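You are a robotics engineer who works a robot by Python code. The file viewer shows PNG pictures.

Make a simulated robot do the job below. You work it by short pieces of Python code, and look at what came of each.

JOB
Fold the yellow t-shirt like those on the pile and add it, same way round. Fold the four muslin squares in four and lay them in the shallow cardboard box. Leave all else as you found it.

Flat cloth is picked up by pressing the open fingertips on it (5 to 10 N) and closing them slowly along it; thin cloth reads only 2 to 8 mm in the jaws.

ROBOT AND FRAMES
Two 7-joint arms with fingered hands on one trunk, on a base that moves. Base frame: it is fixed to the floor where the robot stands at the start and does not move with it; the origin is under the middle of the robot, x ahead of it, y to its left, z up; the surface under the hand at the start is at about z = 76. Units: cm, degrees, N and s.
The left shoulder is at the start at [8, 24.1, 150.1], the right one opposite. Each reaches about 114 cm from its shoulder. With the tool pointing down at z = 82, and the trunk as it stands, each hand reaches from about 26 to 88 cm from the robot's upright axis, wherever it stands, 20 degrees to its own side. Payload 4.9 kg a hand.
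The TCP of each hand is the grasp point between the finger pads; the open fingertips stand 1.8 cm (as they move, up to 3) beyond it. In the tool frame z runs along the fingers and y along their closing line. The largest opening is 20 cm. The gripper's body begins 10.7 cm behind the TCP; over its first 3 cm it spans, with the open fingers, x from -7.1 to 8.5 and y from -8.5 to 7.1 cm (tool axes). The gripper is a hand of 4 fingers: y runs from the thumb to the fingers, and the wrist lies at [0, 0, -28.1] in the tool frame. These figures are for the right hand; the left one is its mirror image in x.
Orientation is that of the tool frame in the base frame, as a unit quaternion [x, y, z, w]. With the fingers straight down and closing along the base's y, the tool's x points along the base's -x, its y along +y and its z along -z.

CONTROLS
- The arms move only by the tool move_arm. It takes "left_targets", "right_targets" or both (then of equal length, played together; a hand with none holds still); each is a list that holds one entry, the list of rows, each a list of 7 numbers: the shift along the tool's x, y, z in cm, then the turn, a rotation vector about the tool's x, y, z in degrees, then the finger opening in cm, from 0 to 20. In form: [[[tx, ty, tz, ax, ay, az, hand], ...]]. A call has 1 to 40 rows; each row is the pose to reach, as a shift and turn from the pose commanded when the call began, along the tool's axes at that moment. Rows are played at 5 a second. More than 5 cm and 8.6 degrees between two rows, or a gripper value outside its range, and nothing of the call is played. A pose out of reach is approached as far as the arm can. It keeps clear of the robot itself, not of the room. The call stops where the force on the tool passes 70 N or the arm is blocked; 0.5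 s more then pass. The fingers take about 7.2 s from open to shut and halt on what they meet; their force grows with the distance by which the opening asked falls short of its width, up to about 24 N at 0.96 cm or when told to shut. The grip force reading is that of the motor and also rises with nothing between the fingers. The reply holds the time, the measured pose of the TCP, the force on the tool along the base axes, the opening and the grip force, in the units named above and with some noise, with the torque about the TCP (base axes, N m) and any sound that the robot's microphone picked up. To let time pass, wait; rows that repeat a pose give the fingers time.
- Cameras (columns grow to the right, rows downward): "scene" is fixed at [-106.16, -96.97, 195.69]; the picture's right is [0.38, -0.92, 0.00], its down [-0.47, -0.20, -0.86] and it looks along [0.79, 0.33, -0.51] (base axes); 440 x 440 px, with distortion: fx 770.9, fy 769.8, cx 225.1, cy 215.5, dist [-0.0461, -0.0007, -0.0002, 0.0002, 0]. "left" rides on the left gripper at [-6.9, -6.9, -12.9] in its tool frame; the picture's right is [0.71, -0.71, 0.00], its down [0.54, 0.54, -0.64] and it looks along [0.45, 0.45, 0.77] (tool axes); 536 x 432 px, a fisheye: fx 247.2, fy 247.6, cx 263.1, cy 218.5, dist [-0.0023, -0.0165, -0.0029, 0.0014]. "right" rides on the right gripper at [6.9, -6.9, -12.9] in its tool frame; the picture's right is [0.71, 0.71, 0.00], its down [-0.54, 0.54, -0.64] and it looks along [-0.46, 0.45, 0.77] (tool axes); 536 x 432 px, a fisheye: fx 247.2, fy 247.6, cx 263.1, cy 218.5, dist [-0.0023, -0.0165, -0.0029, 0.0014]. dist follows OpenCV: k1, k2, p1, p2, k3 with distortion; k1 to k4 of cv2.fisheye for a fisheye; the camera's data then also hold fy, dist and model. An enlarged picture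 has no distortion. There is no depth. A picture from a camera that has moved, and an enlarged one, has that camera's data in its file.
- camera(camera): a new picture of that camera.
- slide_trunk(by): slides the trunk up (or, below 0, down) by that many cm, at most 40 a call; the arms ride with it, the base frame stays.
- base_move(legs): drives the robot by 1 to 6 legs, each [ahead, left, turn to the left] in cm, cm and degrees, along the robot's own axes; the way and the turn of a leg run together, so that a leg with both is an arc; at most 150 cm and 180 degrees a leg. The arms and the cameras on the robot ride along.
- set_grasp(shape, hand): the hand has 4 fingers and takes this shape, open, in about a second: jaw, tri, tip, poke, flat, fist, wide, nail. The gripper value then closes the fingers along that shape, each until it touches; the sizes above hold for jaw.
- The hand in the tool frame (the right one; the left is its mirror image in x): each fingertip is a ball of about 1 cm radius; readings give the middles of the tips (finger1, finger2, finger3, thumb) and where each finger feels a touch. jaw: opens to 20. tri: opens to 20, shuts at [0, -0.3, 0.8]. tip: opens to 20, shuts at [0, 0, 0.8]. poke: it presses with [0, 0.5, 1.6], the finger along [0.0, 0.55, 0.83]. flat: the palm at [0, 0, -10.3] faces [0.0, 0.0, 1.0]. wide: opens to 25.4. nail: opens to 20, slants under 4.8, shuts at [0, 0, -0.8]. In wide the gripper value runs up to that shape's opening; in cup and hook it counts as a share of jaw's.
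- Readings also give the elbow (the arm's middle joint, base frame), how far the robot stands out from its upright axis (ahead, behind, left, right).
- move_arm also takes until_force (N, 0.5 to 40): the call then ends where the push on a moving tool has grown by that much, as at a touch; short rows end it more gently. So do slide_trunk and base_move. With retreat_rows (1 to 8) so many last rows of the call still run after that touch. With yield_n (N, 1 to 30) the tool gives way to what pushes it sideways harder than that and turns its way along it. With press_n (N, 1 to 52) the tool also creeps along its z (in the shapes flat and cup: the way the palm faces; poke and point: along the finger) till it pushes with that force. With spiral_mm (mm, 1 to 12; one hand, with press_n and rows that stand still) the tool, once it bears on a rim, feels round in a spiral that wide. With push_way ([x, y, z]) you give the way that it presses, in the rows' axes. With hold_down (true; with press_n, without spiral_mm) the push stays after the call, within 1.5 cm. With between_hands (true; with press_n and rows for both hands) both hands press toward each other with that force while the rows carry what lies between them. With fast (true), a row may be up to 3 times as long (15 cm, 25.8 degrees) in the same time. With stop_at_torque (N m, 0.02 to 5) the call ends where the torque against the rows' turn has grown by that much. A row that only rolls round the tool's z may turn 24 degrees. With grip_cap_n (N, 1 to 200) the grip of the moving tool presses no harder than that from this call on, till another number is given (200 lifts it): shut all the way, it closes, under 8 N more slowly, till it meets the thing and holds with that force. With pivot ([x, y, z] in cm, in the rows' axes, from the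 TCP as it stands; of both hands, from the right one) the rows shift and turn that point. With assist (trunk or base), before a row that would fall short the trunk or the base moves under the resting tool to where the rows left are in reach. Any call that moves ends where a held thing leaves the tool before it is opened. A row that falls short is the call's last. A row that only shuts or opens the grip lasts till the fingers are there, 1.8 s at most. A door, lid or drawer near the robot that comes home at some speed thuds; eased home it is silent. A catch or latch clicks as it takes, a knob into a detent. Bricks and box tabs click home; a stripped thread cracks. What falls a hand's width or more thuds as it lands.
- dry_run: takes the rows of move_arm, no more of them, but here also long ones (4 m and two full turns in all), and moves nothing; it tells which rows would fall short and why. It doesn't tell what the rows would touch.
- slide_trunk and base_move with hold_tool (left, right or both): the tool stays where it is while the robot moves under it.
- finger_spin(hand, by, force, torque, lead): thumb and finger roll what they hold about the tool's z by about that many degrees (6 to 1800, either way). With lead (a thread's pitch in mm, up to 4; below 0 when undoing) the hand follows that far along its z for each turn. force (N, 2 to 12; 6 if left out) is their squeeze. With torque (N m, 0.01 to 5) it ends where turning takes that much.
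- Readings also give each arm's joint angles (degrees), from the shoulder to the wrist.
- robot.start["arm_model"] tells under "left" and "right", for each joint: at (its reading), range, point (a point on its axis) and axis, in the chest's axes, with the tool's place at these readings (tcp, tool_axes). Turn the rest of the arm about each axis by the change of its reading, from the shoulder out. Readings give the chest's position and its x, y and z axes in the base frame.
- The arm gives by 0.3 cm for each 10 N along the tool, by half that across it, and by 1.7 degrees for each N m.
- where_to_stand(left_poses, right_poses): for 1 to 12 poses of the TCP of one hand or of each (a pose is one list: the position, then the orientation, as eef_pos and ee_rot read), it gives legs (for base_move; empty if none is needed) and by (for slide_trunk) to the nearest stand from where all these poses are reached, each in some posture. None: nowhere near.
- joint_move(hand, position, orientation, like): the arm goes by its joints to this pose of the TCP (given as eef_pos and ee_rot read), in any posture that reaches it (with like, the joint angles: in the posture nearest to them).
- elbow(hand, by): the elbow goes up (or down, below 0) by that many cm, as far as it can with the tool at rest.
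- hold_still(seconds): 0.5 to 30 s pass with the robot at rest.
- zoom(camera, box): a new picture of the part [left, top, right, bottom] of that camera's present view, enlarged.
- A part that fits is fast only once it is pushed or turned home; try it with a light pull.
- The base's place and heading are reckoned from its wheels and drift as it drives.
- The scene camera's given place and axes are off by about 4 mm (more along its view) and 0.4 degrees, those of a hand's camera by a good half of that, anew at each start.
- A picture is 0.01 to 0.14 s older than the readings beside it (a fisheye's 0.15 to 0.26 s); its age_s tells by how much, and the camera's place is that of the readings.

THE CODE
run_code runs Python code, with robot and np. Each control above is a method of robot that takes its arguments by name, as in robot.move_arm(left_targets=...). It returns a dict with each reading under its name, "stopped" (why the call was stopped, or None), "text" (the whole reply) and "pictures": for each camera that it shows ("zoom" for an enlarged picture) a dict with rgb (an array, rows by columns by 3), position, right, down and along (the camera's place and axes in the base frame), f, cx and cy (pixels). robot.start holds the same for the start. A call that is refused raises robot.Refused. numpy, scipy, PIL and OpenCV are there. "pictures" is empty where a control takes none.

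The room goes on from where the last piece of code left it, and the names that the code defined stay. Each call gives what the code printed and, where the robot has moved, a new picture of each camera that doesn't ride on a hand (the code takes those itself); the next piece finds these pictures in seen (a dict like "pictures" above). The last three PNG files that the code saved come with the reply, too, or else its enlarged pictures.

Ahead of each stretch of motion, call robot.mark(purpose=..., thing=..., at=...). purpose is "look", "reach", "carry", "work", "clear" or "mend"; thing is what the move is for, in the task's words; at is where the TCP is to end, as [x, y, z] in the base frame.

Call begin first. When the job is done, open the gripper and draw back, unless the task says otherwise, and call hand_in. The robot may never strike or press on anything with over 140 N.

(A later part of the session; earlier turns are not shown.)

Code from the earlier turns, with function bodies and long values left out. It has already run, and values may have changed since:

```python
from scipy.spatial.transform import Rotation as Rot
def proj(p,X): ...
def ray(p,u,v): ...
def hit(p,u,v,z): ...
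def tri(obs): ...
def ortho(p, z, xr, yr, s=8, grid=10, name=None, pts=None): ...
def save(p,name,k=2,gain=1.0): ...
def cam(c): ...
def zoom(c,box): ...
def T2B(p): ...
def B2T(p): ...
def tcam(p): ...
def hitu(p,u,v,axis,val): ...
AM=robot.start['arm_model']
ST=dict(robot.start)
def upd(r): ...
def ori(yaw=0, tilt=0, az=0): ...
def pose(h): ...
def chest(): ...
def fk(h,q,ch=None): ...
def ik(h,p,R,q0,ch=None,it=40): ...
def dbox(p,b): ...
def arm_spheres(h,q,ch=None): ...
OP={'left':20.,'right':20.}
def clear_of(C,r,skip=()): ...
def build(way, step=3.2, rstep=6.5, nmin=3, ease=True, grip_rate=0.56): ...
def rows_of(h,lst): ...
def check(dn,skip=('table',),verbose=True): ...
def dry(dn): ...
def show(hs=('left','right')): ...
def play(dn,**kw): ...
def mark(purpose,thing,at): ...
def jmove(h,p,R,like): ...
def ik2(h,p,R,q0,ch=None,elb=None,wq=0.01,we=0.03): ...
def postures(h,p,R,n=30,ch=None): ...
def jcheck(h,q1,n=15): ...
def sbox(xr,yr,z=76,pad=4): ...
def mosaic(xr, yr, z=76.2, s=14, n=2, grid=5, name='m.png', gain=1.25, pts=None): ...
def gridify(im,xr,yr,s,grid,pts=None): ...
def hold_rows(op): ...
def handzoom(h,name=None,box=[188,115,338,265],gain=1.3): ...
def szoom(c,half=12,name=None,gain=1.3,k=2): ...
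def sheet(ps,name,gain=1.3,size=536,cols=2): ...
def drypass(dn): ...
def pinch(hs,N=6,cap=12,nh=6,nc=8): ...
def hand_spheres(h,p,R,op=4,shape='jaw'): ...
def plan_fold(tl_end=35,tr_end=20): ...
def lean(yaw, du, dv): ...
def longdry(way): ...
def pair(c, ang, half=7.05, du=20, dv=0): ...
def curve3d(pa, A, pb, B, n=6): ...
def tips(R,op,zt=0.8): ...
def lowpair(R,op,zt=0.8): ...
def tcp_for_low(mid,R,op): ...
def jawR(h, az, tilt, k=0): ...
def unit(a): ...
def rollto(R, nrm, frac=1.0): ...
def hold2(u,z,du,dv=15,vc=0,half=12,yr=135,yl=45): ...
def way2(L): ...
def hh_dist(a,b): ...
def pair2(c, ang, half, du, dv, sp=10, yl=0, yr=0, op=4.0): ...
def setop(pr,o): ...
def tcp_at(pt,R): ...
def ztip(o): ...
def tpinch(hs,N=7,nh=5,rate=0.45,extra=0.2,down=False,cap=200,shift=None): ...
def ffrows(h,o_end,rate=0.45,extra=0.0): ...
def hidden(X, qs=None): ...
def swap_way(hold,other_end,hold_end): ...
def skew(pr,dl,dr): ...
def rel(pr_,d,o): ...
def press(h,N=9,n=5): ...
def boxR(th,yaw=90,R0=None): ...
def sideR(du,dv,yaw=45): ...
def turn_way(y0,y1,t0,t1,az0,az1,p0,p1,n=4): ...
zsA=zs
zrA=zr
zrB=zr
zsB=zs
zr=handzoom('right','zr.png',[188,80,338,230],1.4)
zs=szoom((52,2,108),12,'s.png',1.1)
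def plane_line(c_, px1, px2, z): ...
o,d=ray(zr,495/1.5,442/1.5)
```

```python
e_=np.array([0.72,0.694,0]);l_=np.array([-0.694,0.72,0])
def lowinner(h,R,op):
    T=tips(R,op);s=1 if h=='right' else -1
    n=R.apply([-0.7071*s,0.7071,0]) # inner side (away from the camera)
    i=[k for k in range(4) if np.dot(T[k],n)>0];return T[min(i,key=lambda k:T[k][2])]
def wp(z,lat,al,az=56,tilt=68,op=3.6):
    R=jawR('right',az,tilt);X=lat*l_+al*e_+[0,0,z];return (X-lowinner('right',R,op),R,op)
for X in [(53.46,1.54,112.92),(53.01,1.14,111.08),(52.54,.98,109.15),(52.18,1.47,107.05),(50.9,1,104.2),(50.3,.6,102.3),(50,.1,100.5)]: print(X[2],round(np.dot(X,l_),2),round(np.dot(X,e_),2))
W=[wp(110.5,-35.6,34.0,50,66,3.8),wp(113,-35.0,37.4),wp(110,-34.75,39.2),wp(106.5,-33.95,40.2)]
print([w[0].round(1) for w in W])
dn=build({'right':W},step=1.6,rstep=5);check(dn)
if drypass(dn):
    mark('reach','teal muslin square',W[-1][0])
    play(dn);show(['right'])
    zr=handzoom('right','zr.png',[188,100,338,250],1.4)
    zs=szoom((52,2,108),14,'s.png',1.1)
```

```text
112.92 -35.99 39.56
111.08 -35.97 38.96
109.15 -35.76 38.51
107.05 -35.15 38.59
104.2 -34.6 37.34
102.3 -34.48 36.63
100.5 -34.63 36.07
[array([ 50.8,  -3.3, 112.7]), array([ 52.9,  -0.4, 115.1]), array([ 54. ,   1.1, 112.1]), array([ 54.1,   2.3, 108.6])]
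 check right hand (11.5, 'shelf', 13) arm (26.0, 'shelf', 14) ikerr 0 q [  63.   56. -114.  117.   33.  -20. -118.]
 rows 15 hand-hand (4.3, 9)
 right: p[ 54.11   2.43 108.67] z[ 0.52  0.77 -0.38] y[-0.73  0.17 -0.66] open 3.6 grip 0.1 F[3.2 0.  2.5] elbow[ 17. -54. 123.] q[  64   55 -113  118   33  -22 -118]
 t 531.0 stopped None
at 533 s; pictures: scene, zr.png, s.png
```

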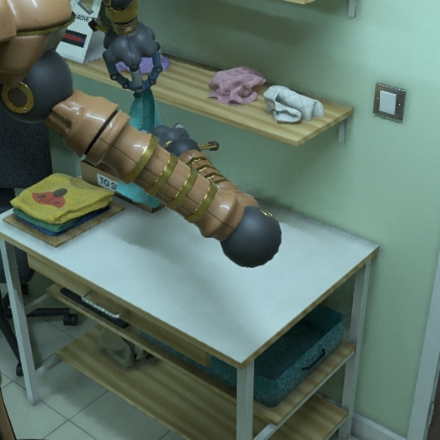

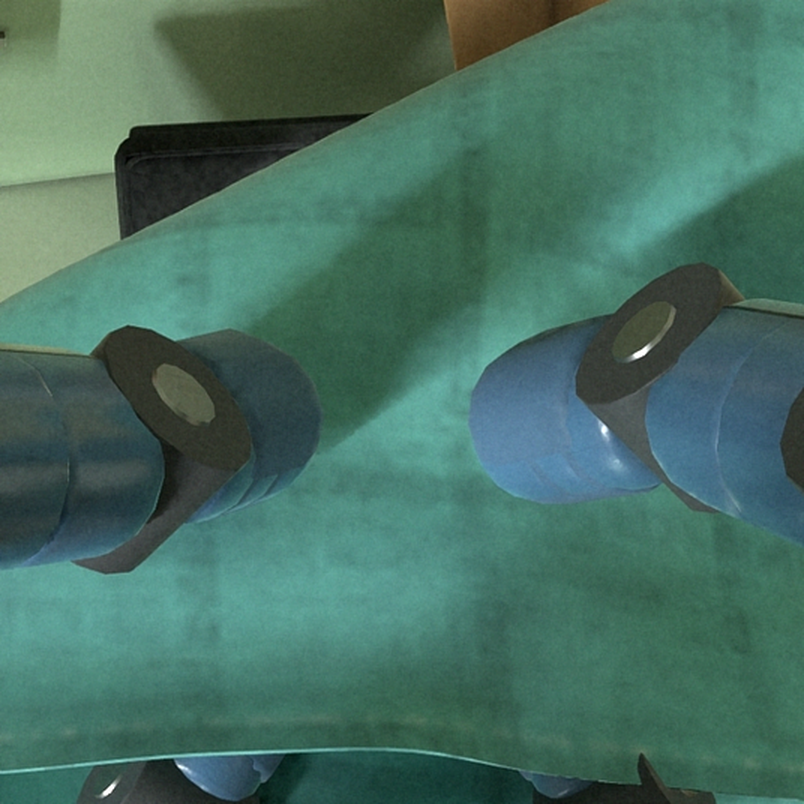

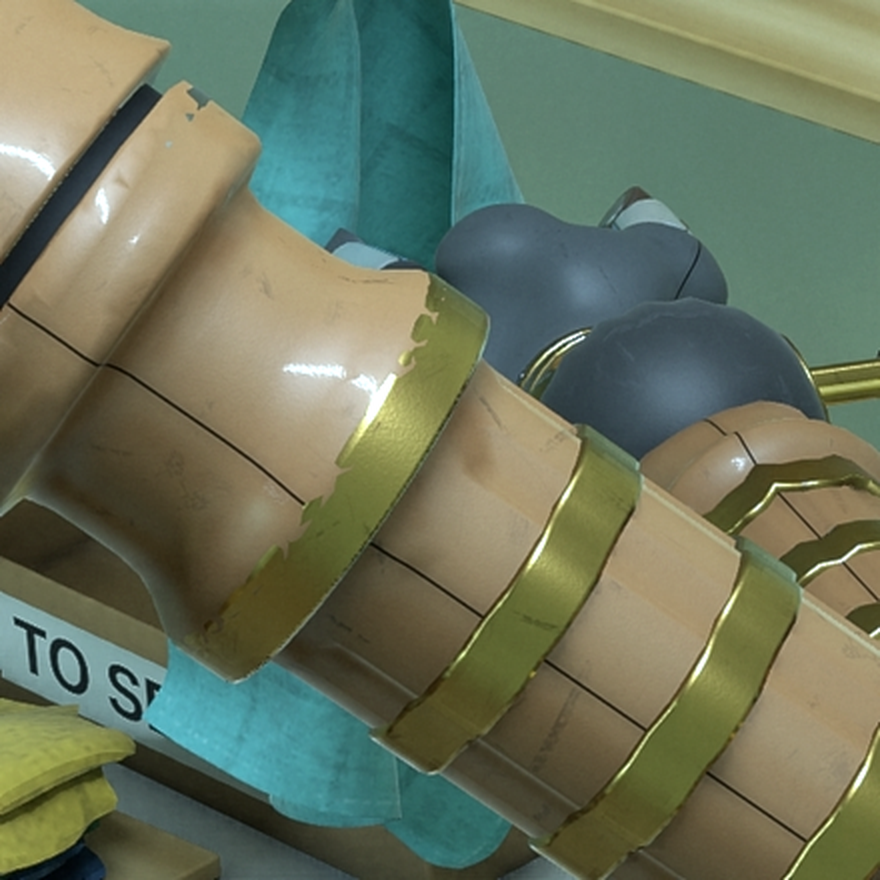

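```python
zrC=zr
W=[wp(103.5,-33.6,39.6,54),wp(101.2,-33.5,38.9,52)]
dn=build({'right':W},step=1.6,rstep=5);check(dn)
if drypass(dn):
    mark('reach','teal muslin square',W[-1][0])
    play(dn);show(['right'])
    zr=handzoom('right','zr.png',[188,100,338,250],1.4)
```

```text
check right hand (11.7, 'shelf', 0) arm (26.2, 'shelf', 0) ikerr 0 q [  70.   48. -118.  115.   27.  -21. -120.]
 rows 6 hand-hand (9.7, 0)
 right: p[ 52.84   1.66 103.32] z[ 0.57  0.73 -0.37] y[-0.72  0.23 -0.65] open 3.6 grip 0.0 F[ 2.  -0.8  0.3] elbow[ 12. -52. 118.] q[  70   47 -118  116   26  -21 -120]
 t 534.3 stopped None
at 535 s; pictures: scene, zr.png
```

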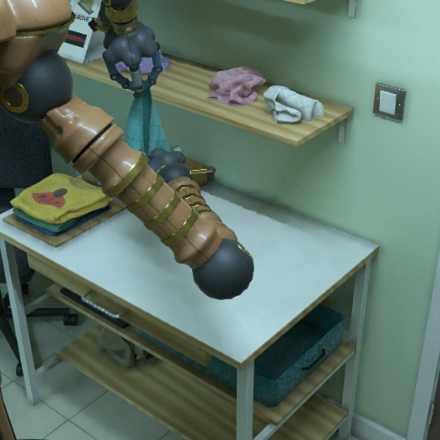

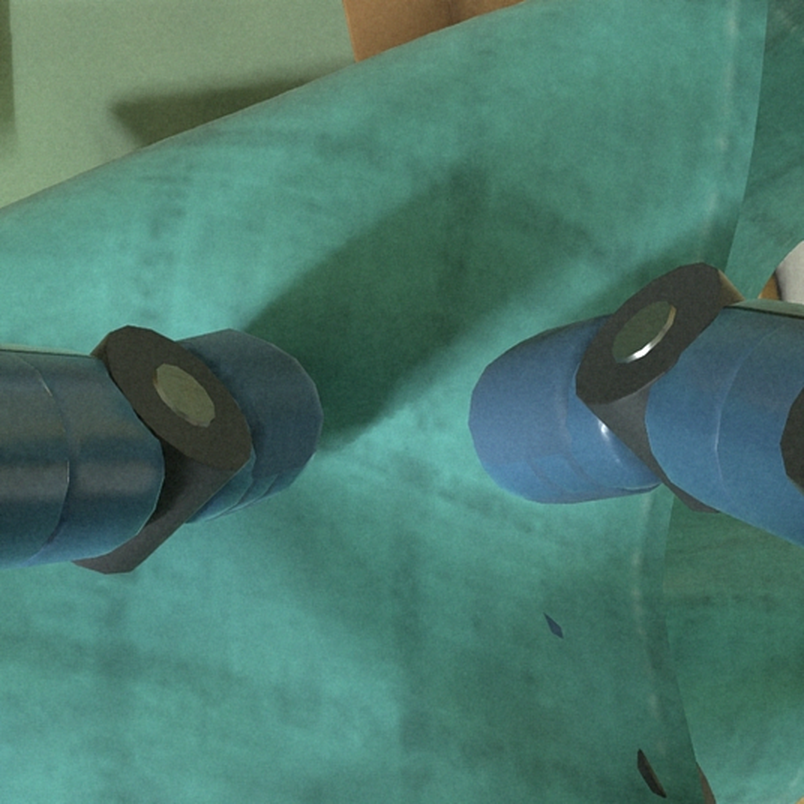

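```python
zr=handzoom('right','zr.png',[188,150,358,320],1.5)
p,R=pose('right');upv=R.apply([-0.7071,-0.7071,0]);print(upv)
for dz in (0.8,0,-1,-2,-3,-4):
    print(dz,[(proj(zr,[p+R.apply([0,0,dz])-k*upv+o_*R.apply([0.7071,-0.7071,0])])[0]*1.5).round(0) for k,o_ in ((0,0),(3,0),(3,-1))])
```

```text
[0.23107645 0.29317007 0.92770459]
0.8 [array([349., 232.]), array([536., 232.]), array([529., 281.])]
0 [array([349., 262.]), array([543., 262.]), array([536., 312.])]
-1 [array([348., 303.]), array([553., 303.]), array([545., 353.])]
-2 [array([348., 348.]), array([563., 348.]), array([554., 399.])]
-3 [array([348., 399.]), array([575., 399.]), array([565., 450.])]
-4 [array([348., 455.]), array([588., 455.]), array([577., 507.])]
at 535 s; pictures: zr.png
```

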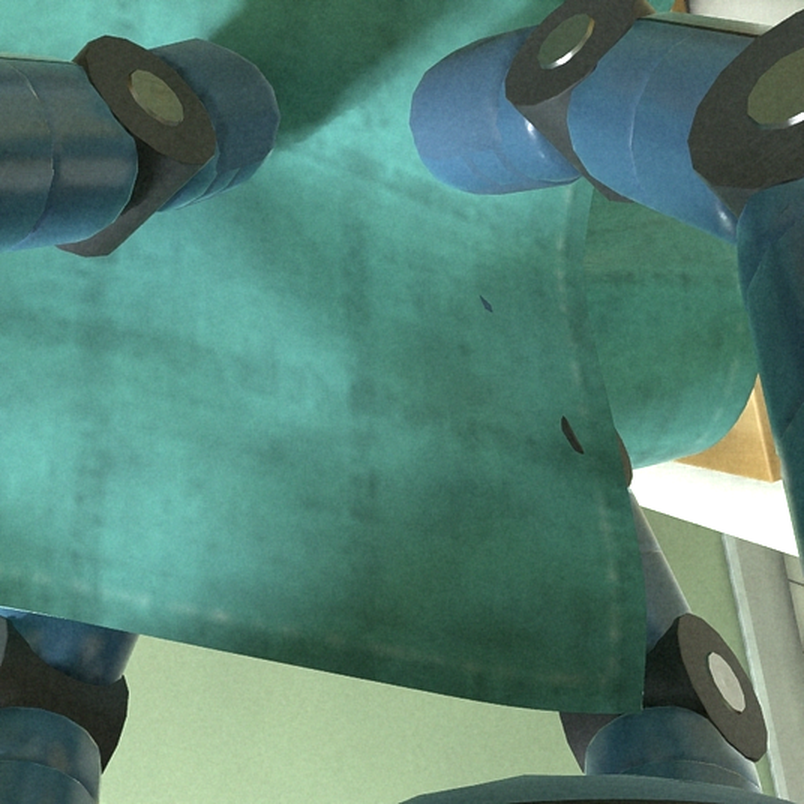

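```python
o,d=ray(zr,643/1.5,713/1.5);nout=R.apply([0.7071,-0.7071,0]);zz=R.apply([0,0,1])
for t in (13,14,15,16,17):
    X=o+d*t;print(t,X.round(1),'dist',round(np.linalg.norm(X-pose('left')[0]),1),'out',round(np.dot(X-p,nout),1),'z',round(np.dot(X-p,zz),1),'up',round(np.dot(X-p,upv),1))
print(np.array(ST['right_fingertips']).round(1))
```

```text
13 [ 47.2  -3.5 102.8] dist 25.5 out -1.2 z -6.8 up -3.3
14 [ 46.8  -2.7 102.4] dist 25.7 out -2.0 z -6.3 up -3.6
15 [ 46.3  -1.9 102. ] dist 25.9 out -2.9 z -5.8 up -3.8
16 [ 45.9  -1.2 101.6] dist 26.1 out -3.7 z -5.4 up -4.1
17 [ 45.4  -0.4 101.1] dist 26.4 out -4.6 z -4.9 up -4.3
[[ 2.9  0.   0.7]
 [ 0.   2.8  0.8]
 [-2.8  0.   0.8]
 [-0.  -2.8  0.8]]
at 535 s; pictures: none, as the robot has not moved
```

```python
R1=jawR('right',45,68);f=np.array([np.cos(np.radians(25)),np.sin(np.radians(25)),0])
tg=p-1.9*upv-1.7*f-0.5*nout
dn=build({'right':[(tg,R1,2.4)]},step=1.2,rstep=4);check(dn)
mark('reach','teal muslin square',tg)
play(dn);show(['right'])
zr=handzoom('right','zr.png',[188,150,358,320],1.5)
```

```text
check right hand (14.2, 'shelf', 0) arm (29.2, 'shelf', 0) ikerr 0 q [  82.   39. -125.  118.   16.  -26. -120.]
 rows 5 hand-hand (14.7, 0)
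 right: p[ 50.44   0.75 101.55] z[ 0.65  0.66 -0.37] y[-0.69  0.31 -0.66] open 2.49 grip 10.8 F[ 3.4 -0.1  3.1] elbow[  5. -49. 113.] q[  82   39 -126  119   15  -26 -119]
 t 536.8 stopped None
at 538 s; pictures: scene, zr.png
```

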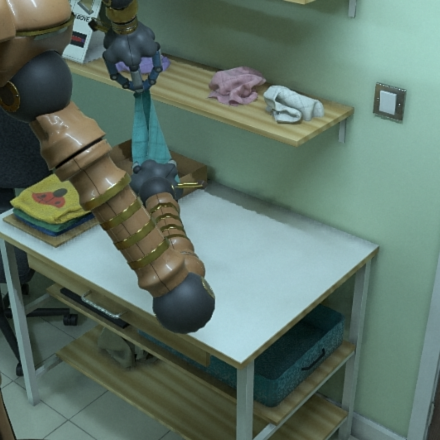

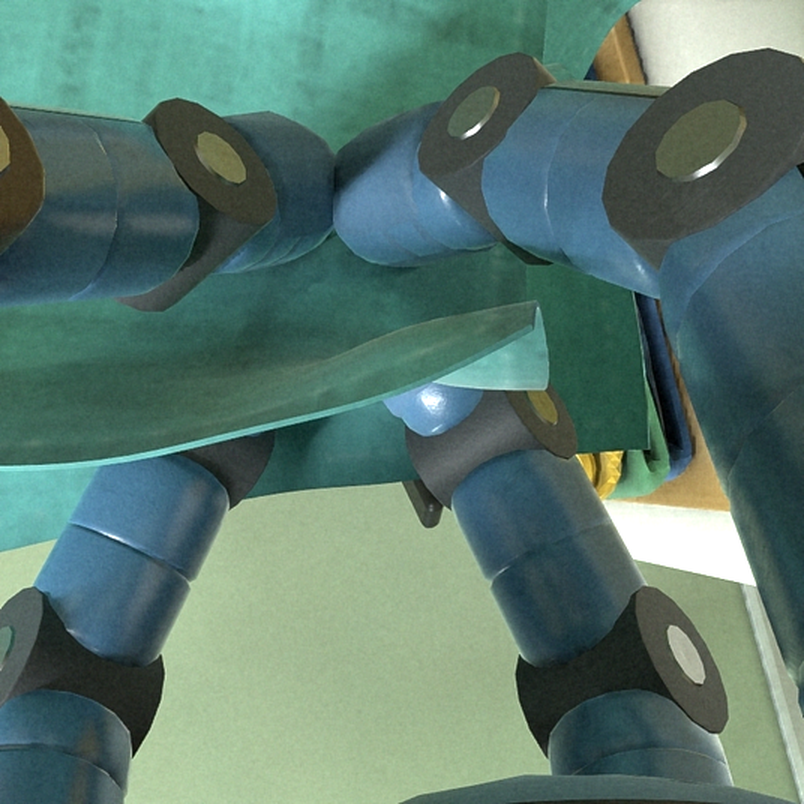

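```python
p,R=pose('right');zz=R.apply([0,0,1]);upv=R.apply([-0.7071,-0.7071,0]);nout=R.apply([0.7071,-0.7071,0])
OP['right']=2.5
rows=[(p,R,3.0),(p,R,3.4),(p-0.5*zz-0.2*upv,R,3.4),(p-1.1*zz-0.5*upv,R,3.4),(p-1.5*zz-0.7*upv,R,3.4)]
mark('reach','teal muslin square',rows[-1][0])
play({'right':rows});show(['right'])
zr=handzoom('right','zr.png',[188,150,358,320],1.5)
```

```text
right: p[ 49.29  -0.54 101.51] z[ 0.65  0.66 -0.37] y[-0.69  0.31 -0.66] open 3.39 grip 0.0 F[ 3.2 -1.2  1.6] elbow[  3. -50. 114.] q[  85   40 -128  120   15  -25 -118]
 t 540.0 stopped None
at 541 s; pictures: scene, zr.png
```

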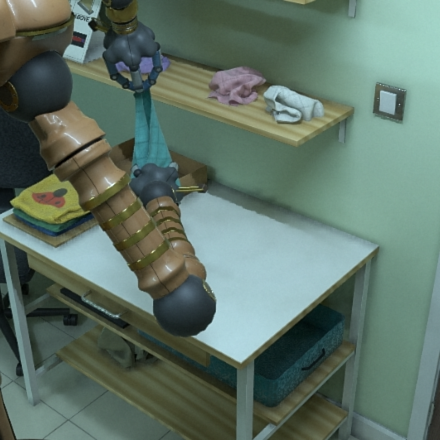

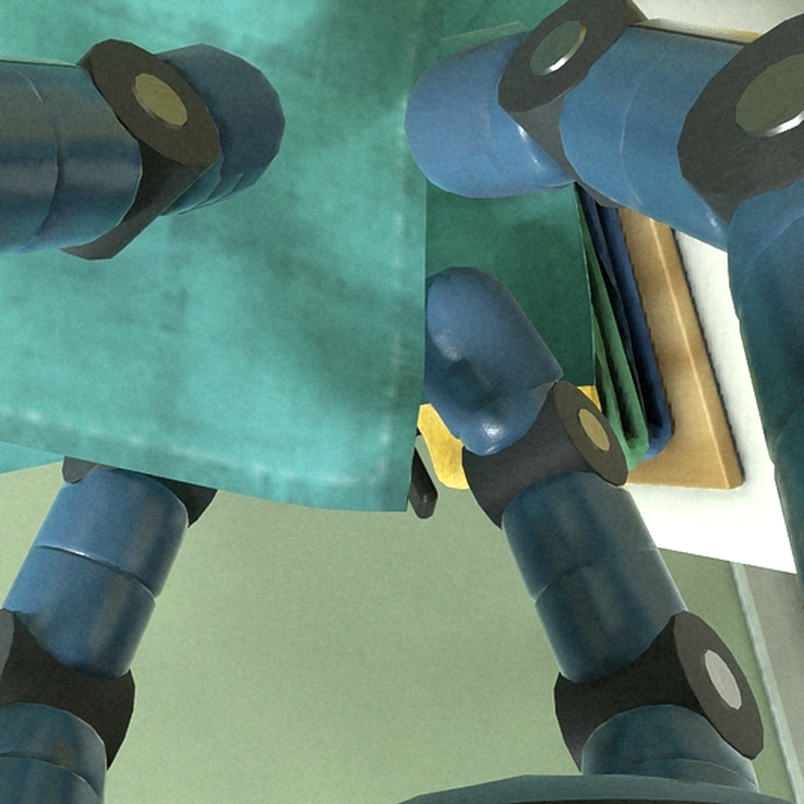

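```python
p,R=pose('right')
tg=p-1.9*zz+0.7*upv-0.3*nout
dn=build({'right':[(tg,R,3.3)]},step=1.0)
mark('reach','teal muslin square',tg)
play(dn);show(['right'])
zr=handzoom('right','zr.png',[188,150,358,320],1.5)
```

```text
right: p[ 47.98  -1.31 102.85] z[ 0.65  0.66 -0.37] y[-0.69  0.31 -0.66] open 3.33 grip 0.1 F[ 3.1 -1.4  2. ] elbow[  2. -51. 114.] q[  88   41 -130  123   16  -26 -120]
 t 542.1 stopped None
at 542 s; pictures: scene, zr.png
```

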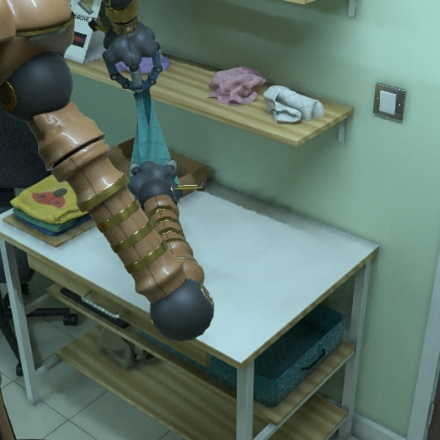

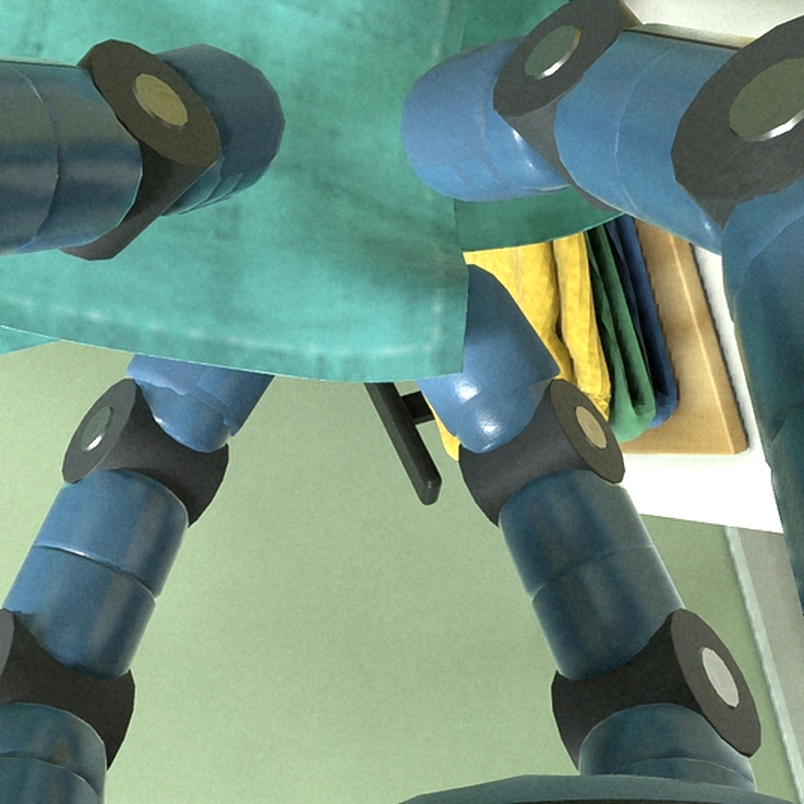

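```python
p,R=pose('right')
rows=[(p-0.3*zz,R,o) for o in [2.7,2.1,1.5,0.9,0.3,0,0]]
play({'right':rows});show()
zr=handzoom('right','zr.png',[188,115,338,265],1.5)
pL=tcam(cam('left'));save(pL,'l.png',1.6)
```

```text
left: p[ 51.92   5.97 125.98] z[ 0.34  0.17 -0.93] y[-0.61 -0.71 -0.35] open 1.2 grip 23.9 F[-0.4  1.4  0. ] elbow[ 38.  43. 154.] q[  30   95  -90  121 -105   97  138]
 right: p[ 47.81  -1.51 102.98] z[ 0.65  0.66 -0.37] y[-0.69  0.31 -0.66] open 1.68 grip 24.1 F[ 2.7 -1.9  2.1] elbow[  2. -51. 114.] q[  88   42 -130  124   16  -26 -120]
 t 545.3 stopped None
at 546 s; pictures: scene, zr.png, l.png
```

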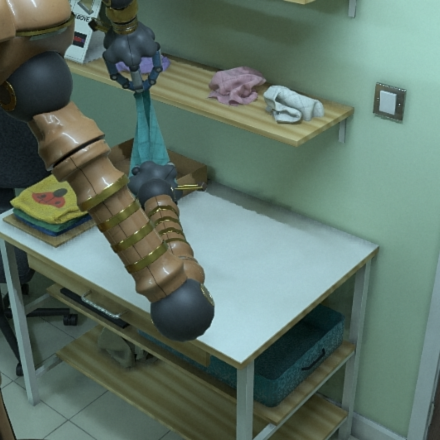

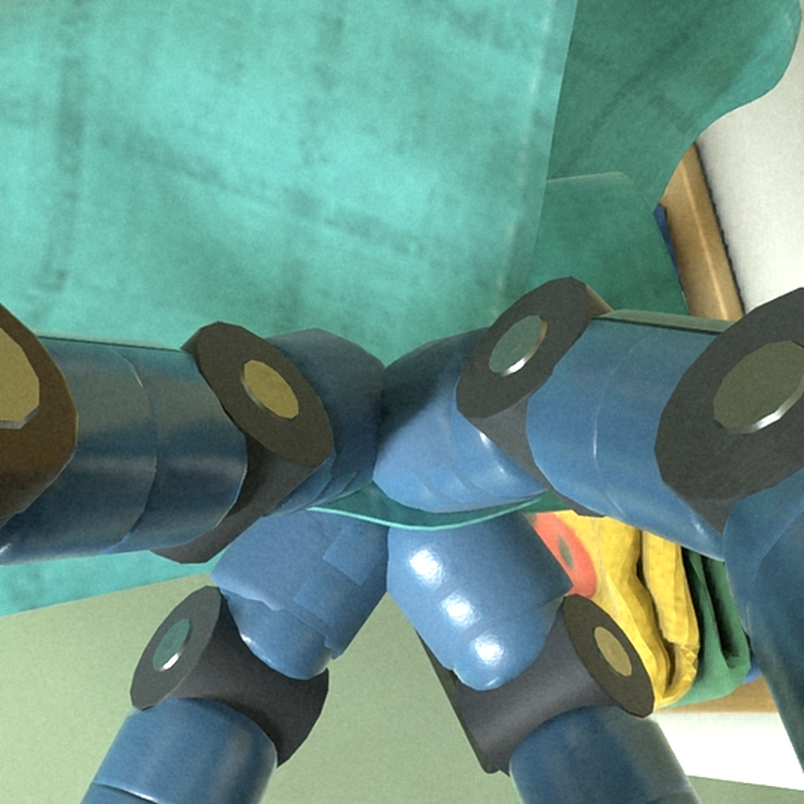

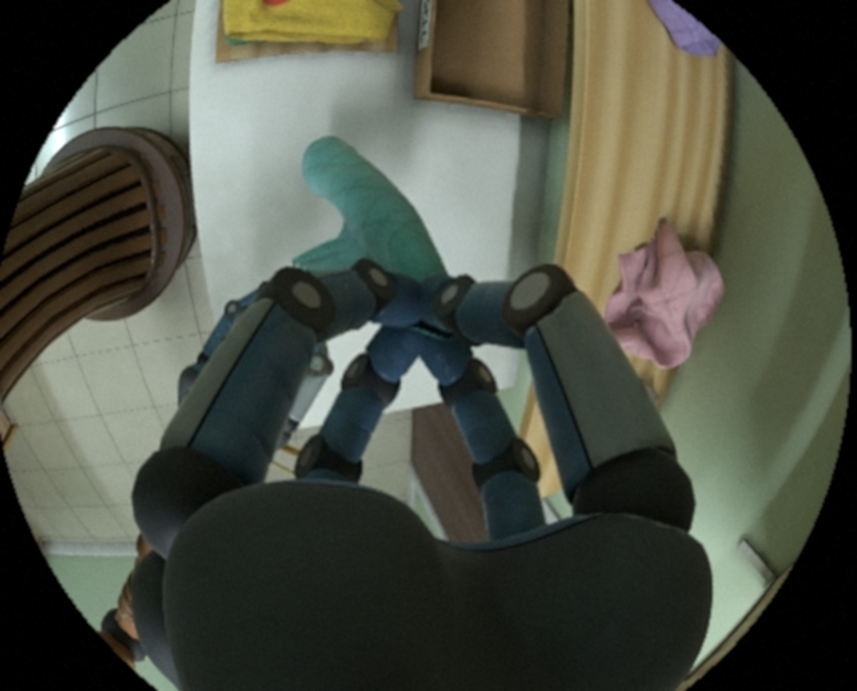

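```python
OP['right']=0
Hs=hold2(45,109,5,6,half=13.4,yr=130,yl=50)
way={'left':[((50.5,8.5,123.5),ori(112,16,5),0),((48,11.5,118),ori(80,10,-25),0),((46,13,112.5),ori(58,8,-45),0),Hs[0]],
     'right':[((47,-6,105),ori(100,52,52),0),((46,-10.5,107.5),ori(114,32,58),0),((45.3,-12.7,109),ori(125,15,56),0),Hs[1]]}
dn=build(way,step=2.6,rstep=6);check(dn);print([round(float(np.linalg.norm(a[0]-b[0])),1) for a,b in zip(dn['left'],dn['right'])])
if drypass(dn):
    mark('work','teal muslin square',Hs[0][0])
    play(dn);show()
```

```text
check left hand (15.8, 'shelf', 16) arm (22.5, 'upshelf', 10) ikerr 0 q [  48.   86. -106.  125. -107.   73.   39.]
 check right hand (15.8, 'shelf', 16) arm (24.9, 'upshelf', 16) ikerr 0 q [  46.   97. -113.  125.   77.  -60. -138.]
 rows 17 hand-hand (14.6, 11)
[24.4, 24.2, 24.0, 23.8, 23.8, 23.7, 23.8, 23.9, 24.0, 24.3, 24.5, 24.8, 25.2, 25.7, 26.2, 26.6, 26.8]
 left: p[ 44.99  13.4  109.  ] z[ 0.09 -0.11 -0.99] y[-0.76  0.64 -0.14] open 1.2 grip 24.2 F[-2.   1.3 -0.1] elbow[ 30.  55. 146.] q[  49   86 -106  126 -107   72   40]
 right: p[ 44.98 -13.28 109.04] z[ 0.09  0.11 -0.99] y[-0.76 -0.63 -0.14] open 1.68 grip 23.8 F[0.7 0.2 1.1] elbow[ 32. -53. 152.] q[  46   95 -112  126   76  -62 -137]
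 t 549.9 stopped None
at 550 s; pictures: scene
```

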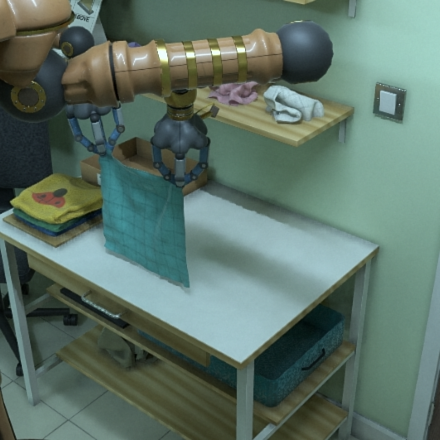

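```python
zs=szoom((45,0,95),22,'s.png',1.1)
pL=tcam(cam('left'));save(pL,'l.png',1.6)
pR=tcam(cam('right'));save(pR,'r.png',1.6)
```

```text
at 553 s; pictures: s.png, l.png, r.png
```

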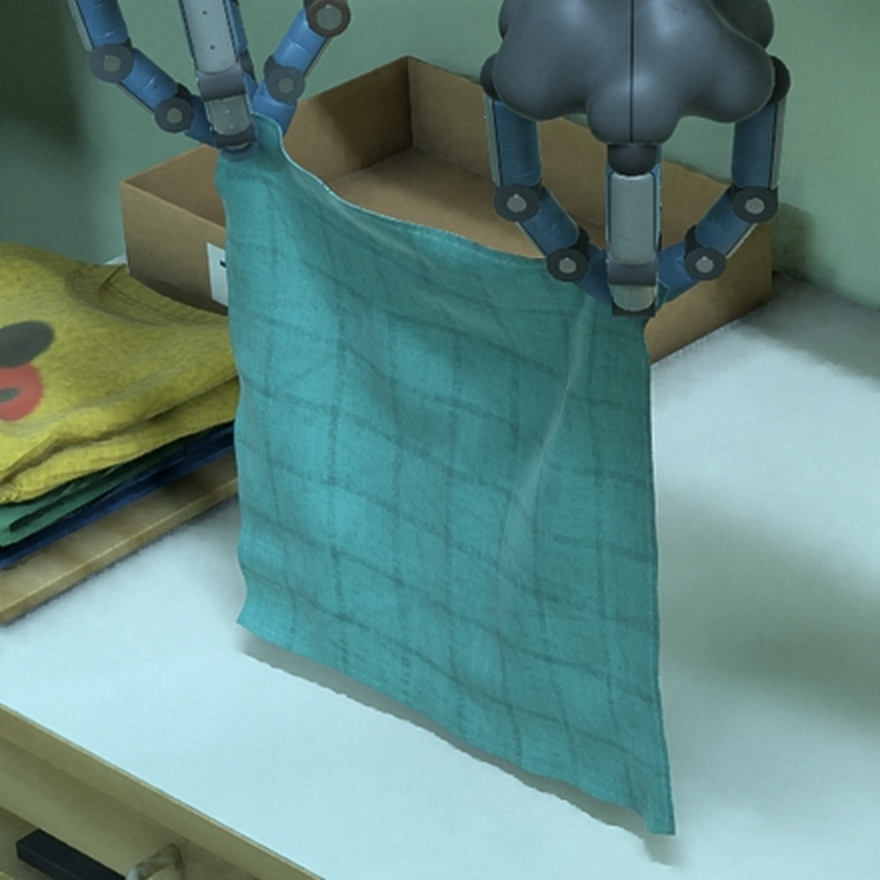

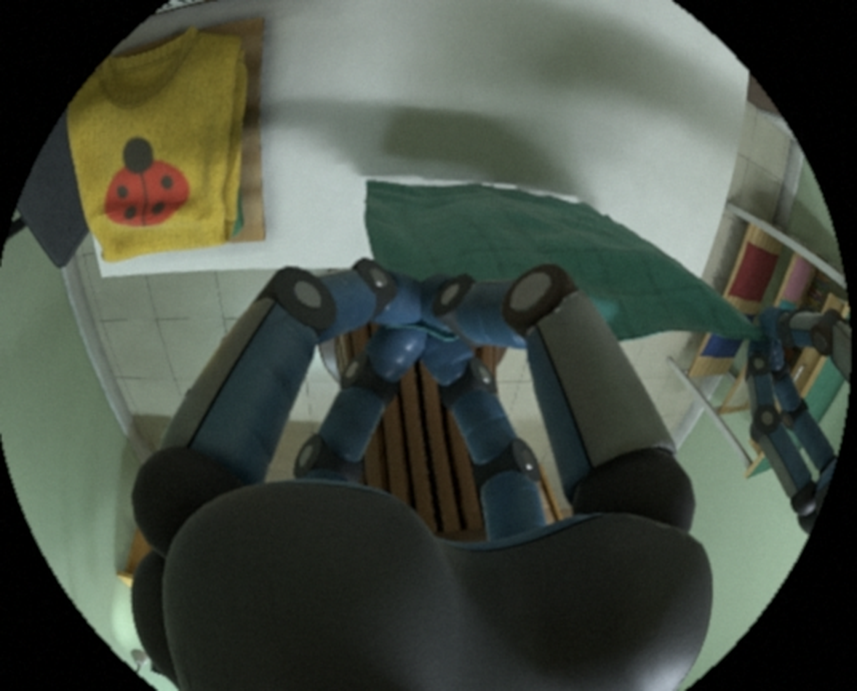

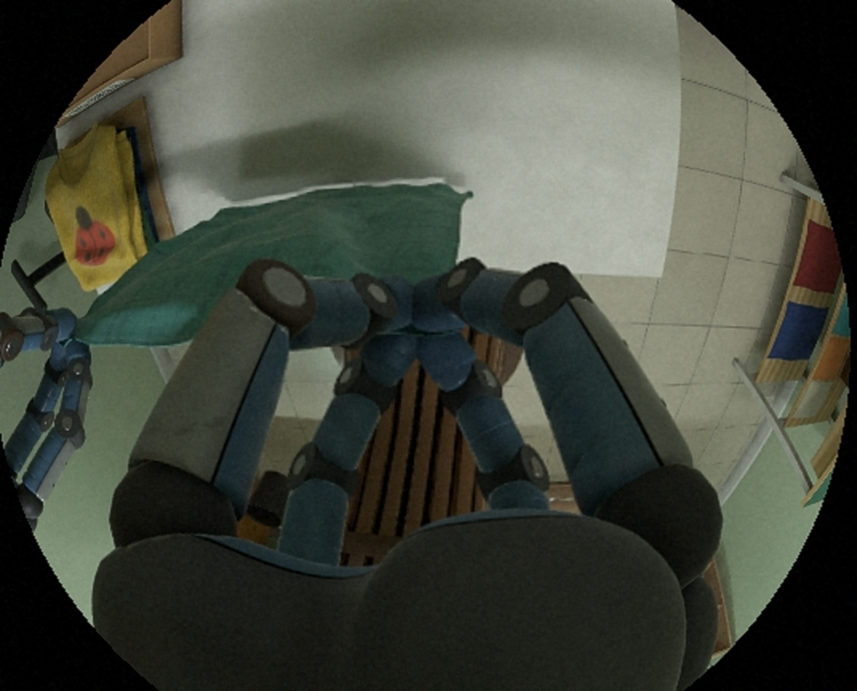

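```python
def zlay1(half=13.7,vc=0,du=0,dz=0):
    return [hold2(45.5+du,106.5+dz,4,6,vc,half,130,50),hold2(48.5+du,103+dz,5,6,vc,half,130,50),hold2(56+du,97.5+dz,16,8,vc,half,132,48),hold2(64.5+du,90.5+dz,38,10,vc,half,135,45)]
L=zlay1();dn=build(way2(L),step=2.6);check(dn)
if drypass(dn):
    mark('work','teal muslin square',L[-1][0][0])
    play(dn);show()
    zs=szoom((53,0,80),20,'s.png',1.1)
    m_=mosaic((38,70),(-20,20),z=76.3,s=20,n=2,name='m.png')
```

```text
check left hand (5.1, 'shelf', 8) arm (17.9, 'shelf', 10) ikerr 0 q [  46.   65. -118.   99. -161.   49.   41.]
 check right hand (5.1, 'shelf', 8) arm (17.9, 'shelf', 10) ikerr 0 q [  45.   70. -122.   99.   18.  -46. -132.]
 rows 13 hand-hand (16.7, 0)
 left: p[64.62 13.72 90.55] z[ 0.61 -0.16 -0.78] y[-0.52  0.66 -0.55] open 1.2 grip 24.2 F[-2.7  3.1  0.7] elbow[ 27.  51. 129.] q[  47   64 -118   99 -161   49   40]
 right: p[ 64.36 -13.86  90.37] z[ 0.61  0.16 -0.78] y[-0.53 -0.65 -0.54] open 1.68 grip 24.5 F[ 0.9 -1.5  1.3] elbow[ 30. -50. 132.] q[  45   70 -123  100   18  -47 -131]
 t 556.6 stopped None
at 557 s; pictures: scene, s.png, m.png
```

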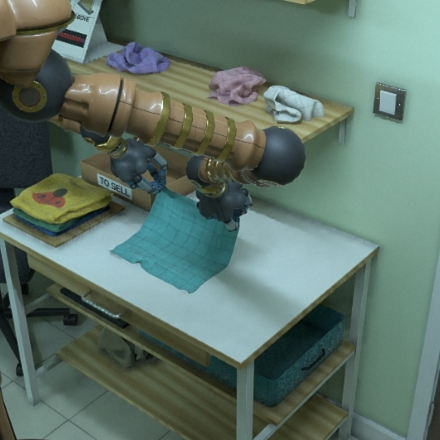

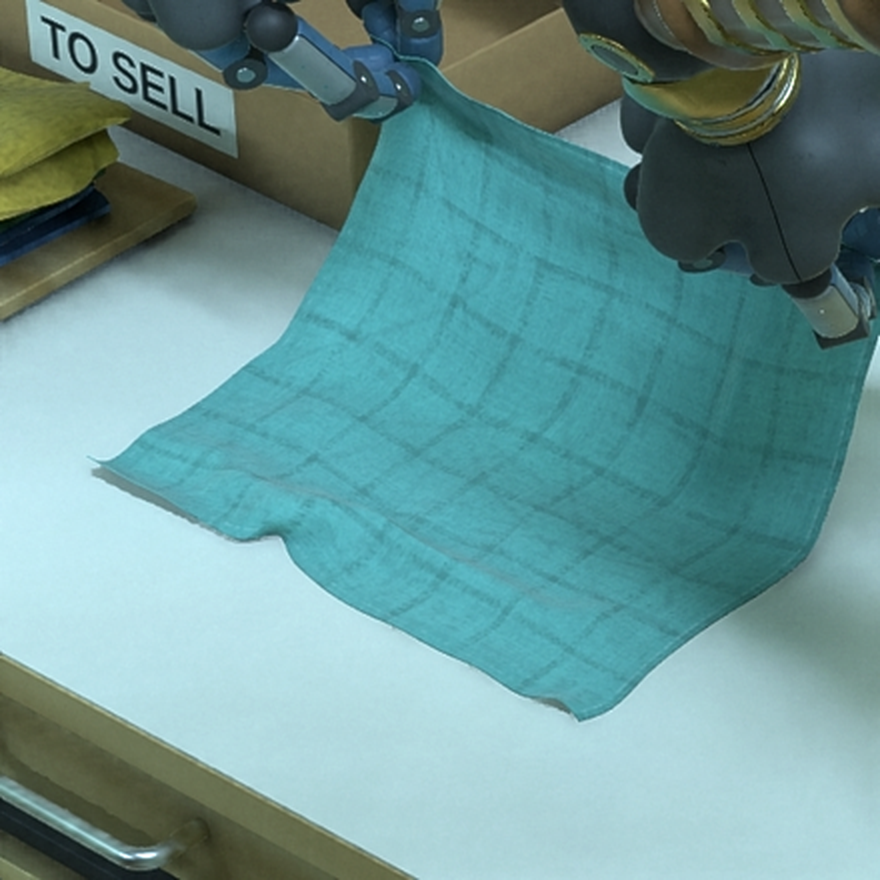

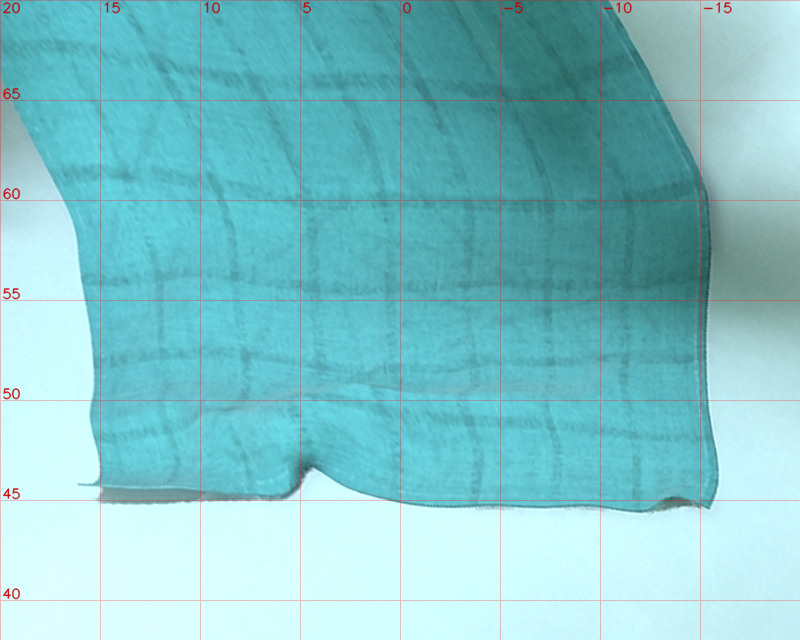

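```python
def zlay2(ue,vc=0,half=13.9,du=0):
    return [hold2(61+du,88.8,44,10,vc,half-0.1),hold2(55+du*0.5,84.6,48,10,vc,half),hold2(ue,79.8,50,10,vc,half)]
L=zlay2(48.3,-0.15,13.85,-0.7);dn=build(way2(L),step=2.2);check(dn)
if drypass(dn):
    mark('work','teal muslin square',L[-1][0][0])
    play(dn);show()
    zs=szoom((53,0,80),20,'s.png',1.1)
    zl=handzoom('left','zl.png',[140,60,400,320],1.4)
    zr=handzoom('right','zr.png',[130,60,390,320],1.4)
```

```text
check left hand (7.4, 'shelf', 0) arm (19.4, 'shelf', 0) ikerr 22.1 q [ 106.   27. -146.  109. -163.   42.    6.]
 check right hand (7.6, 'shelf', 0) arm (18.3, 'table', 10) ikerr 0 q [  64.   50. -141.  103.  -27.  -52. -118.]
 rows 11 hand-hand (17.8, 1)
DRY: left hand would fall short: row 2, 3, 4, 5, 6, 7, 8, 9, 10, 11 (row 2: joint 5 at its end (1 is at the shoulder); short by 2.3 cm and 3.0 degrees; another posture of the arm reaches the last pose; with assist the robot looks for a place from which the rows are in reach)
left fingertips at the last pose, as now bent (base frame): [[51.3, -0.3, 80.0], [50.3, -0.1, 79.0], [49.7, -1.3, 78.6], [50.9, -1.6, 80.1]]
right fingertips at the last pose, as now bent (base frame): [[43.0, -27.9, 80.0], [42.2, -27.7, 78.8], [42.5, -26.4, 79.0], [43.6, -26.6, 80.2]]
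at 557 s; pictures: scene
```

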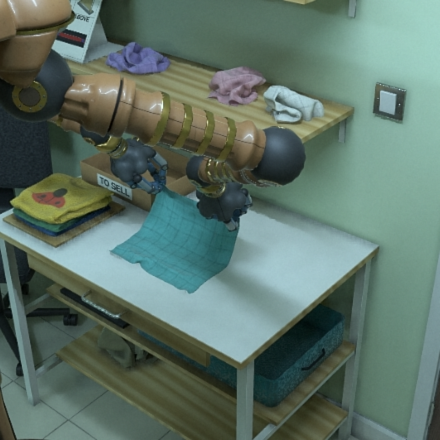

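```python
print(AM['left']['range'])
def selfmotion(h,p,R,q0,ch=None,angs=range(-60,100,10)):
    # postures over the elbow's swivel (0 = elbow straight out sideways-down)
    ch=ch or chest();x,Rx,pts,_=fk(h,q0,ch);s=pts[1];w=p+R.apply([0,0,-28.1]);a=unit(w-s);L1=np.linalg.norm(pts[3]-pts[1]);L2=np.linalg.norm(x+Rx.apply([0,0,-28.1])-pts[3]);D_=np.linalg.norm(w-s)
    al=(L1**2-L2**2+D_**2)/(2*D_);rr=np.sqrt(max(L1**2-al**2,0));sd=unit(np.cross([0,0,1],a))*(1 if h=='left' else -1);upw=np.cross(a,sd)*(1 if h=='left' else -1)
    out=[]
    for t in angs:
        e=s+al*a+rr*(np.cos(np.radians(t))*sd+np.sin(np.radians(t))*upw)
        q,err=ik2(h,np.array(p,float),R,q0,ch,elb=e,wq=0.001,we=0.1);out.append((t,e.round(0),q.round(0),round(err,1),fk(h,q,ch)[2][3].round(0)))
    return out
for pr in [hold2(64.5,90.5,38,10,0,13.7),hold2(48.3,79.8,50,10,0,13.7),hold2(48.3,79.8,40,10,0,13.7)]:
    print(pr[0][0])
    for r_ in selfmotion('left',np.array(pr[0][0],float),pr[0][1],ST['left_joint angles'],angs=range(-20,80,15)): print('  ',r_)
```

```text
[[-107.0, 107.0], [-66.0, 124.0], [-147.0, 147.0], [2.0, 147.0], [-164.0, 164.0], [-115.0, 115.0], [-172.0, 172.0]]
(64.5, 13.7, 90.5)
   (-20, array([ 22.,  50., 121.]), array([  52.,   53., -109.,   99., -162.,   54.,   24.]), 0.0, array([ 22.,  50., 121.]))
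   (-5, array([ 27.,  51., 128.]), array([  47.,   63., -116.,   99., -161.,   50.,   38.]), 0.0, array([ 27.,  51., 128.]))
   (10, array([ 31.,  50., 134.]), array([  41.,   72., -124.,   99., -162.,   46.,   53.]), 0.0, array([ 31.,  50., 134.]))
   (25, array([ 36.,  47., 140.]), array([  36.,   79., -131.,   99., -163.,   43.,   65.]), 0.2, array([ 35.,  48., 139.]))
   (40, array([ 39.,  42., 145.]), array([  32.,   84., -135.,   98., -163.,   41.,   73.]), 0.5, array([ 37.,  46., 142.]))
   (55, array([ 41.,  36., 149.]), array([  28.,   87., -139.,   98., -163.,   40.,   79.]), 0.9, array([ 38.,  43., 144.]))
   (70, array([ 43.,  29., 152.]), array([  25.,   89., -142.,   98., -163.,   39.,   84.]), 1.2, array([ 40.,  41., 146.]))
(48.3, 13.7, 79.8)
   (-20, array([ 11.,  52., 116.]), array([ 106.,   27., -134.,  100., -163.,   32.,  -21.]), 6.9, array([ -4.,  43., 109.]))
   (-5, array([ 18.,  52., 120.]), array([ 106.,   27., -134.,  100., -163.,   32.,  -21.]), 6.9, array([ -4.,  43., 109.]))
   (10, array([ 25.,  50., 124.]), array([ 106.,   27., -134.,  100., -163.,   32.,  -21.]), 6.9, array([ -4.,  43., 109.]))
   (25, array([ 31.,  46., 128.]), array([ 106.,   27., -134.,  100., -163.,   32.,  -21.]), 6.9, array([ -4.,  43., 109.]))
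   (40, array([ 36.,  40., 131.]), array([ 106.,   27., -134.,  100., -163.,   33.,  -21.]), 6.9, array([ -4.,  43., 109.]))
   (55, array([ 39.,  33., 134.]), array([ 106.,   27., -134.,  100., -163.,   33.,  -21.]), 6.9, array([ -4.,  43., 109.]))
   (70, array([ 41.,  26., 136.]), array([ 106.,   27., -134.,  100., -163.,   33.,  -21.]), 6.9, array([ -4.,  42., 109.]))
(48.3, 13.7, 79.8)
   (-20, array([ 13.,  52., 117.]), array([ 106.,   25., -132.,  103., -163.,   46.,  -20.]), 4.7, array([ -4.,  41., 108.]))
   (-5, array([ 20.,  52., 122.]), array([ 106.,   25., -132.,  103., -163.,   46.,  -20.]), 4.7, array([ -4.,  41., 108.]))
   (10, array([ 26.,  51., 126.]), array([ 106.,   25., -132.,  103., -163.,   46.,  -20.]), 4.7, array([ -4.,  41., 108.]))
   (25, array([ 32.,  47., 131.]), array([ 106.,   25., -132.,  103., -163.,   46.,  -20.]), 4.7, array([ -4.,  41., 108.]))
   (40, array([ 37.,  42., 135.]), array([ 106.,   25., -132.,  103., -163.,   46.,  -20.]), 4.7, array([ -4.,  41., 108.]))
   (55, array([ 40.,  35., 138.]), array([ 106.,   24., -132.,  103., -163.,   47.,  -20.]), 4.7, array([ -4.,  41., 108.]))
   (70, array([ 42.,  27., 140.]), array([  22.,   78., -146.,  104., -163.,   56.,   86.]), 7.0, array([ 39.,  39., 137.]))
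at 557 s; pictures: none, as the robot has not moved
```

```python
def leftR(du,dv,yaw=45):
    # rotate in the sheet's own plane by dv (inward), then lean forward by du
    return Rot.from_euler('y',-du,degrees=True)*Rot.from_euler('x',-dv,degrees=True)*ori(yaw,0,0)
print(leftR(50,10).apply([0,0,1]).round(2),lean(45,50,-10).apply([0,0,1]).round(2))
q0=np.array(ST['left_joint angles'],float)
for du in (25,30,35,40,45,50):
    s=''
    for dv in (0,10,20,30,40,50):
        q,e=ik2('left',np.array([48.3,13.7,79.8]),leftR(du,dv),q0,wq=0.001)
        s+=f' | dv{dv}: e{e:4.1f} q1 {q[0]:4.0f} q5 {q[4]:4.0f} q6 {q[5]:3.0f}'
    print(du,s)
```

```text
[ 0.75 -0.17 -0.63] [ 0.76 -0.15 -0.63]
25  | dv0: e 0.0 q1   46 q5 -161 q6  64 | dv10: e 0.0 q1   52 q5 -160 q6  50 | dv20: e 0.0 q1   55 q5 -158 q6  35 | dv30: e 0.0 q1   55 q5 -156 q6  18 | dv40: e 0.0 q1   68 q5 -100 q6  19 | dv50: e 0.0 q1   85 q5  -94 q6  49
30  | dv0: e 0.2 q1   24 q5 -163 q6  57 | dv10: e 1.5 q1   66 q5 -163 q6  53 | dv20: e 0.0 q1   65 q5 -163 q6  38 | dv30: e 0.0 q1   61 q5 -163 q6  20 | dv40: e 0.0 q1   59 q5 -158 q6   2 | dv50: e 0.0 q1   87 q5  -90 q6  44
35  | dv0: e 2.1 q1   22 q5 -163 q6  61 | dv10: e 3.3 q1  106 q5 -163 q6  53 | dv20: e 0.0 q1   84 q5 -163 q6  40 | dv30: e 0.0 q1   69 q5 -163 q6  21 | dv40: e 0.0 q1   64 q5 -163 q6   3 | dv50: e 0.0 q1   93 q5  -92 q6  45
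40  | dv0: e 3.9 q1   19 q5 -163 q6  66 | dv10: e 4.2 q1  106 q5 -163 q6  46 | dv20: e 0.0 q1  103 q5 -163 q6  39 | dv30: e 0.0 q1   78 q5 -163 q6  20 | dv40: e 0.0 q1   69 q5 -163 q6   2 | dv50: e 0.0 q1   96 q5  -89 q6  43
45  | dv0: e 5.6 q1   17 q5 -163 q6  71 | dv10: e 5.2 q1  106 q5 -163 q6  40 | dv20: e 0.9 q1  106 q5 -163 q6  32 | dv30: e 0.0 q1   85 q5 -163 q6  18 | dv40: e 0.0 q1   74 q5 -163 q6   1 | dv50: e 0.0 q1  101 q5  -88 q6  43
50  | dv0: e 7.2 q1   14 q5 -163 q6  76 | dv10: e 6.2 q1  106 q5 -163 q6  32 | dv20: e 1.9 q1  106 q5 -163 q6  25 | dv30: e 0.0 q1   92 q5 -163 q6  14 | dv40: e 0.0 q1   94 q5  -93 q6  16 | dv50: e 0.0 q1   69 q5 -163 q6 -18
at 557 s; pictures: none, as the robot has not moved
```

```python
def zl2mod(ls,ue=48.3,vc=-0.15,half=13.85):
    L=zlay2(ue,vc,half,-0.7)
    return [((a[0][0],leftR(*l),0),a[1]) for a,l in zip(L,ls)]
for ls in [[(33,20),(38,28),(44,32)],[(32,18),(35,25),(38,30)],[(30,14),(30,20),(32,24)],[(28,12),(25,12),(25,12)],[(30,25),(35,35),(45,35)],[(25,35),(35,48),(50,25)]]:
    dn=build(way2(zl2mod(ls)),step=2.2);print(ls,len(dn['left']),dry(dn)[:230].split('\n')[0])
```

```text
[(33, 20), (38, 28), (44, 32)] 11 every row is in reach
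[(32, 18), (35, 25), (38, 30)] 11 every row is in reach
[(30, 14), (30, 20), (32, 24)] 11 every row is in reach
[(28, 12), (25, 12), (25, 12)] 11 every row is in reach
[(30, 25), (35, 35), (45, 35)] 12 every row is in reach
[(25, 35), (35, 48), (50, 25)] 14 every row is in reach
at 557 s; pictures: scene
```

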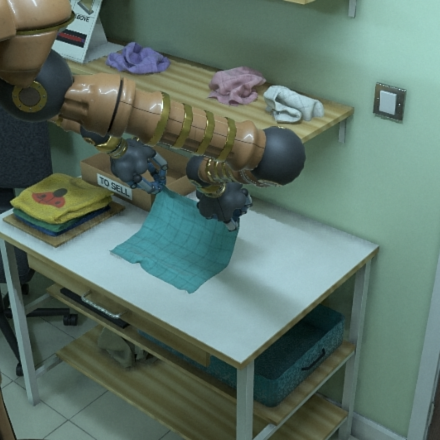

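```python
L=zl2mod([(32,18),(35,24),(38,28)]);dn=build(way2(L),step=2.2);check(dn)
if drypass(dn):
    mark('work','teal muslin square',L[-1][0][0])
    play(dn);show()
    zs=szoom((53,0,80),20,'s.png',1.1)
    zl=handzoom('left','zl.png',[140,60,400,320],1.4)
    zr=handzoom('right','zr.png',[130,60,390,320],1.4)
```

```text
check left hand (4.8, 'pile', 10) arm (11.9, 'pile', 10) ikerr 0 q [  77.   48. -132.  100. -163.   24.   11.]
 check right hand (7.6, 'shelf', 0) arm (18.3, 'table', 10) ikerr 0 q [  64.   50. -141.  103.  -27.  -52. -118.]
 rows 11 hand-hand (18.2, 0)
 left: p[48.34 13.66 79.77] z[ 0.55 -0.47 -0.69] y[-0.35  0.63 -0.7 ] open 1.2 grip 23.9 F[-1.9  1.9  0.5] elbow[  5.  53. 116.] q[  82   44 -131  100 -156   26   -2]
 right: p[ 48.44 -14.14  79.71] z[ 0.76  0.16 -0.63] y[-0.4  -0.65 -0.65] open 1.68 grip 24.1 F[ 1.2 -2.8  2.4] elbow[ 14. -52. 119.] q[  64   50 -141  103  -27  -52 -118]
 t 560.2 stopped None
at 560 s; pictures: scene, s.png, zl.png, zr.png
```

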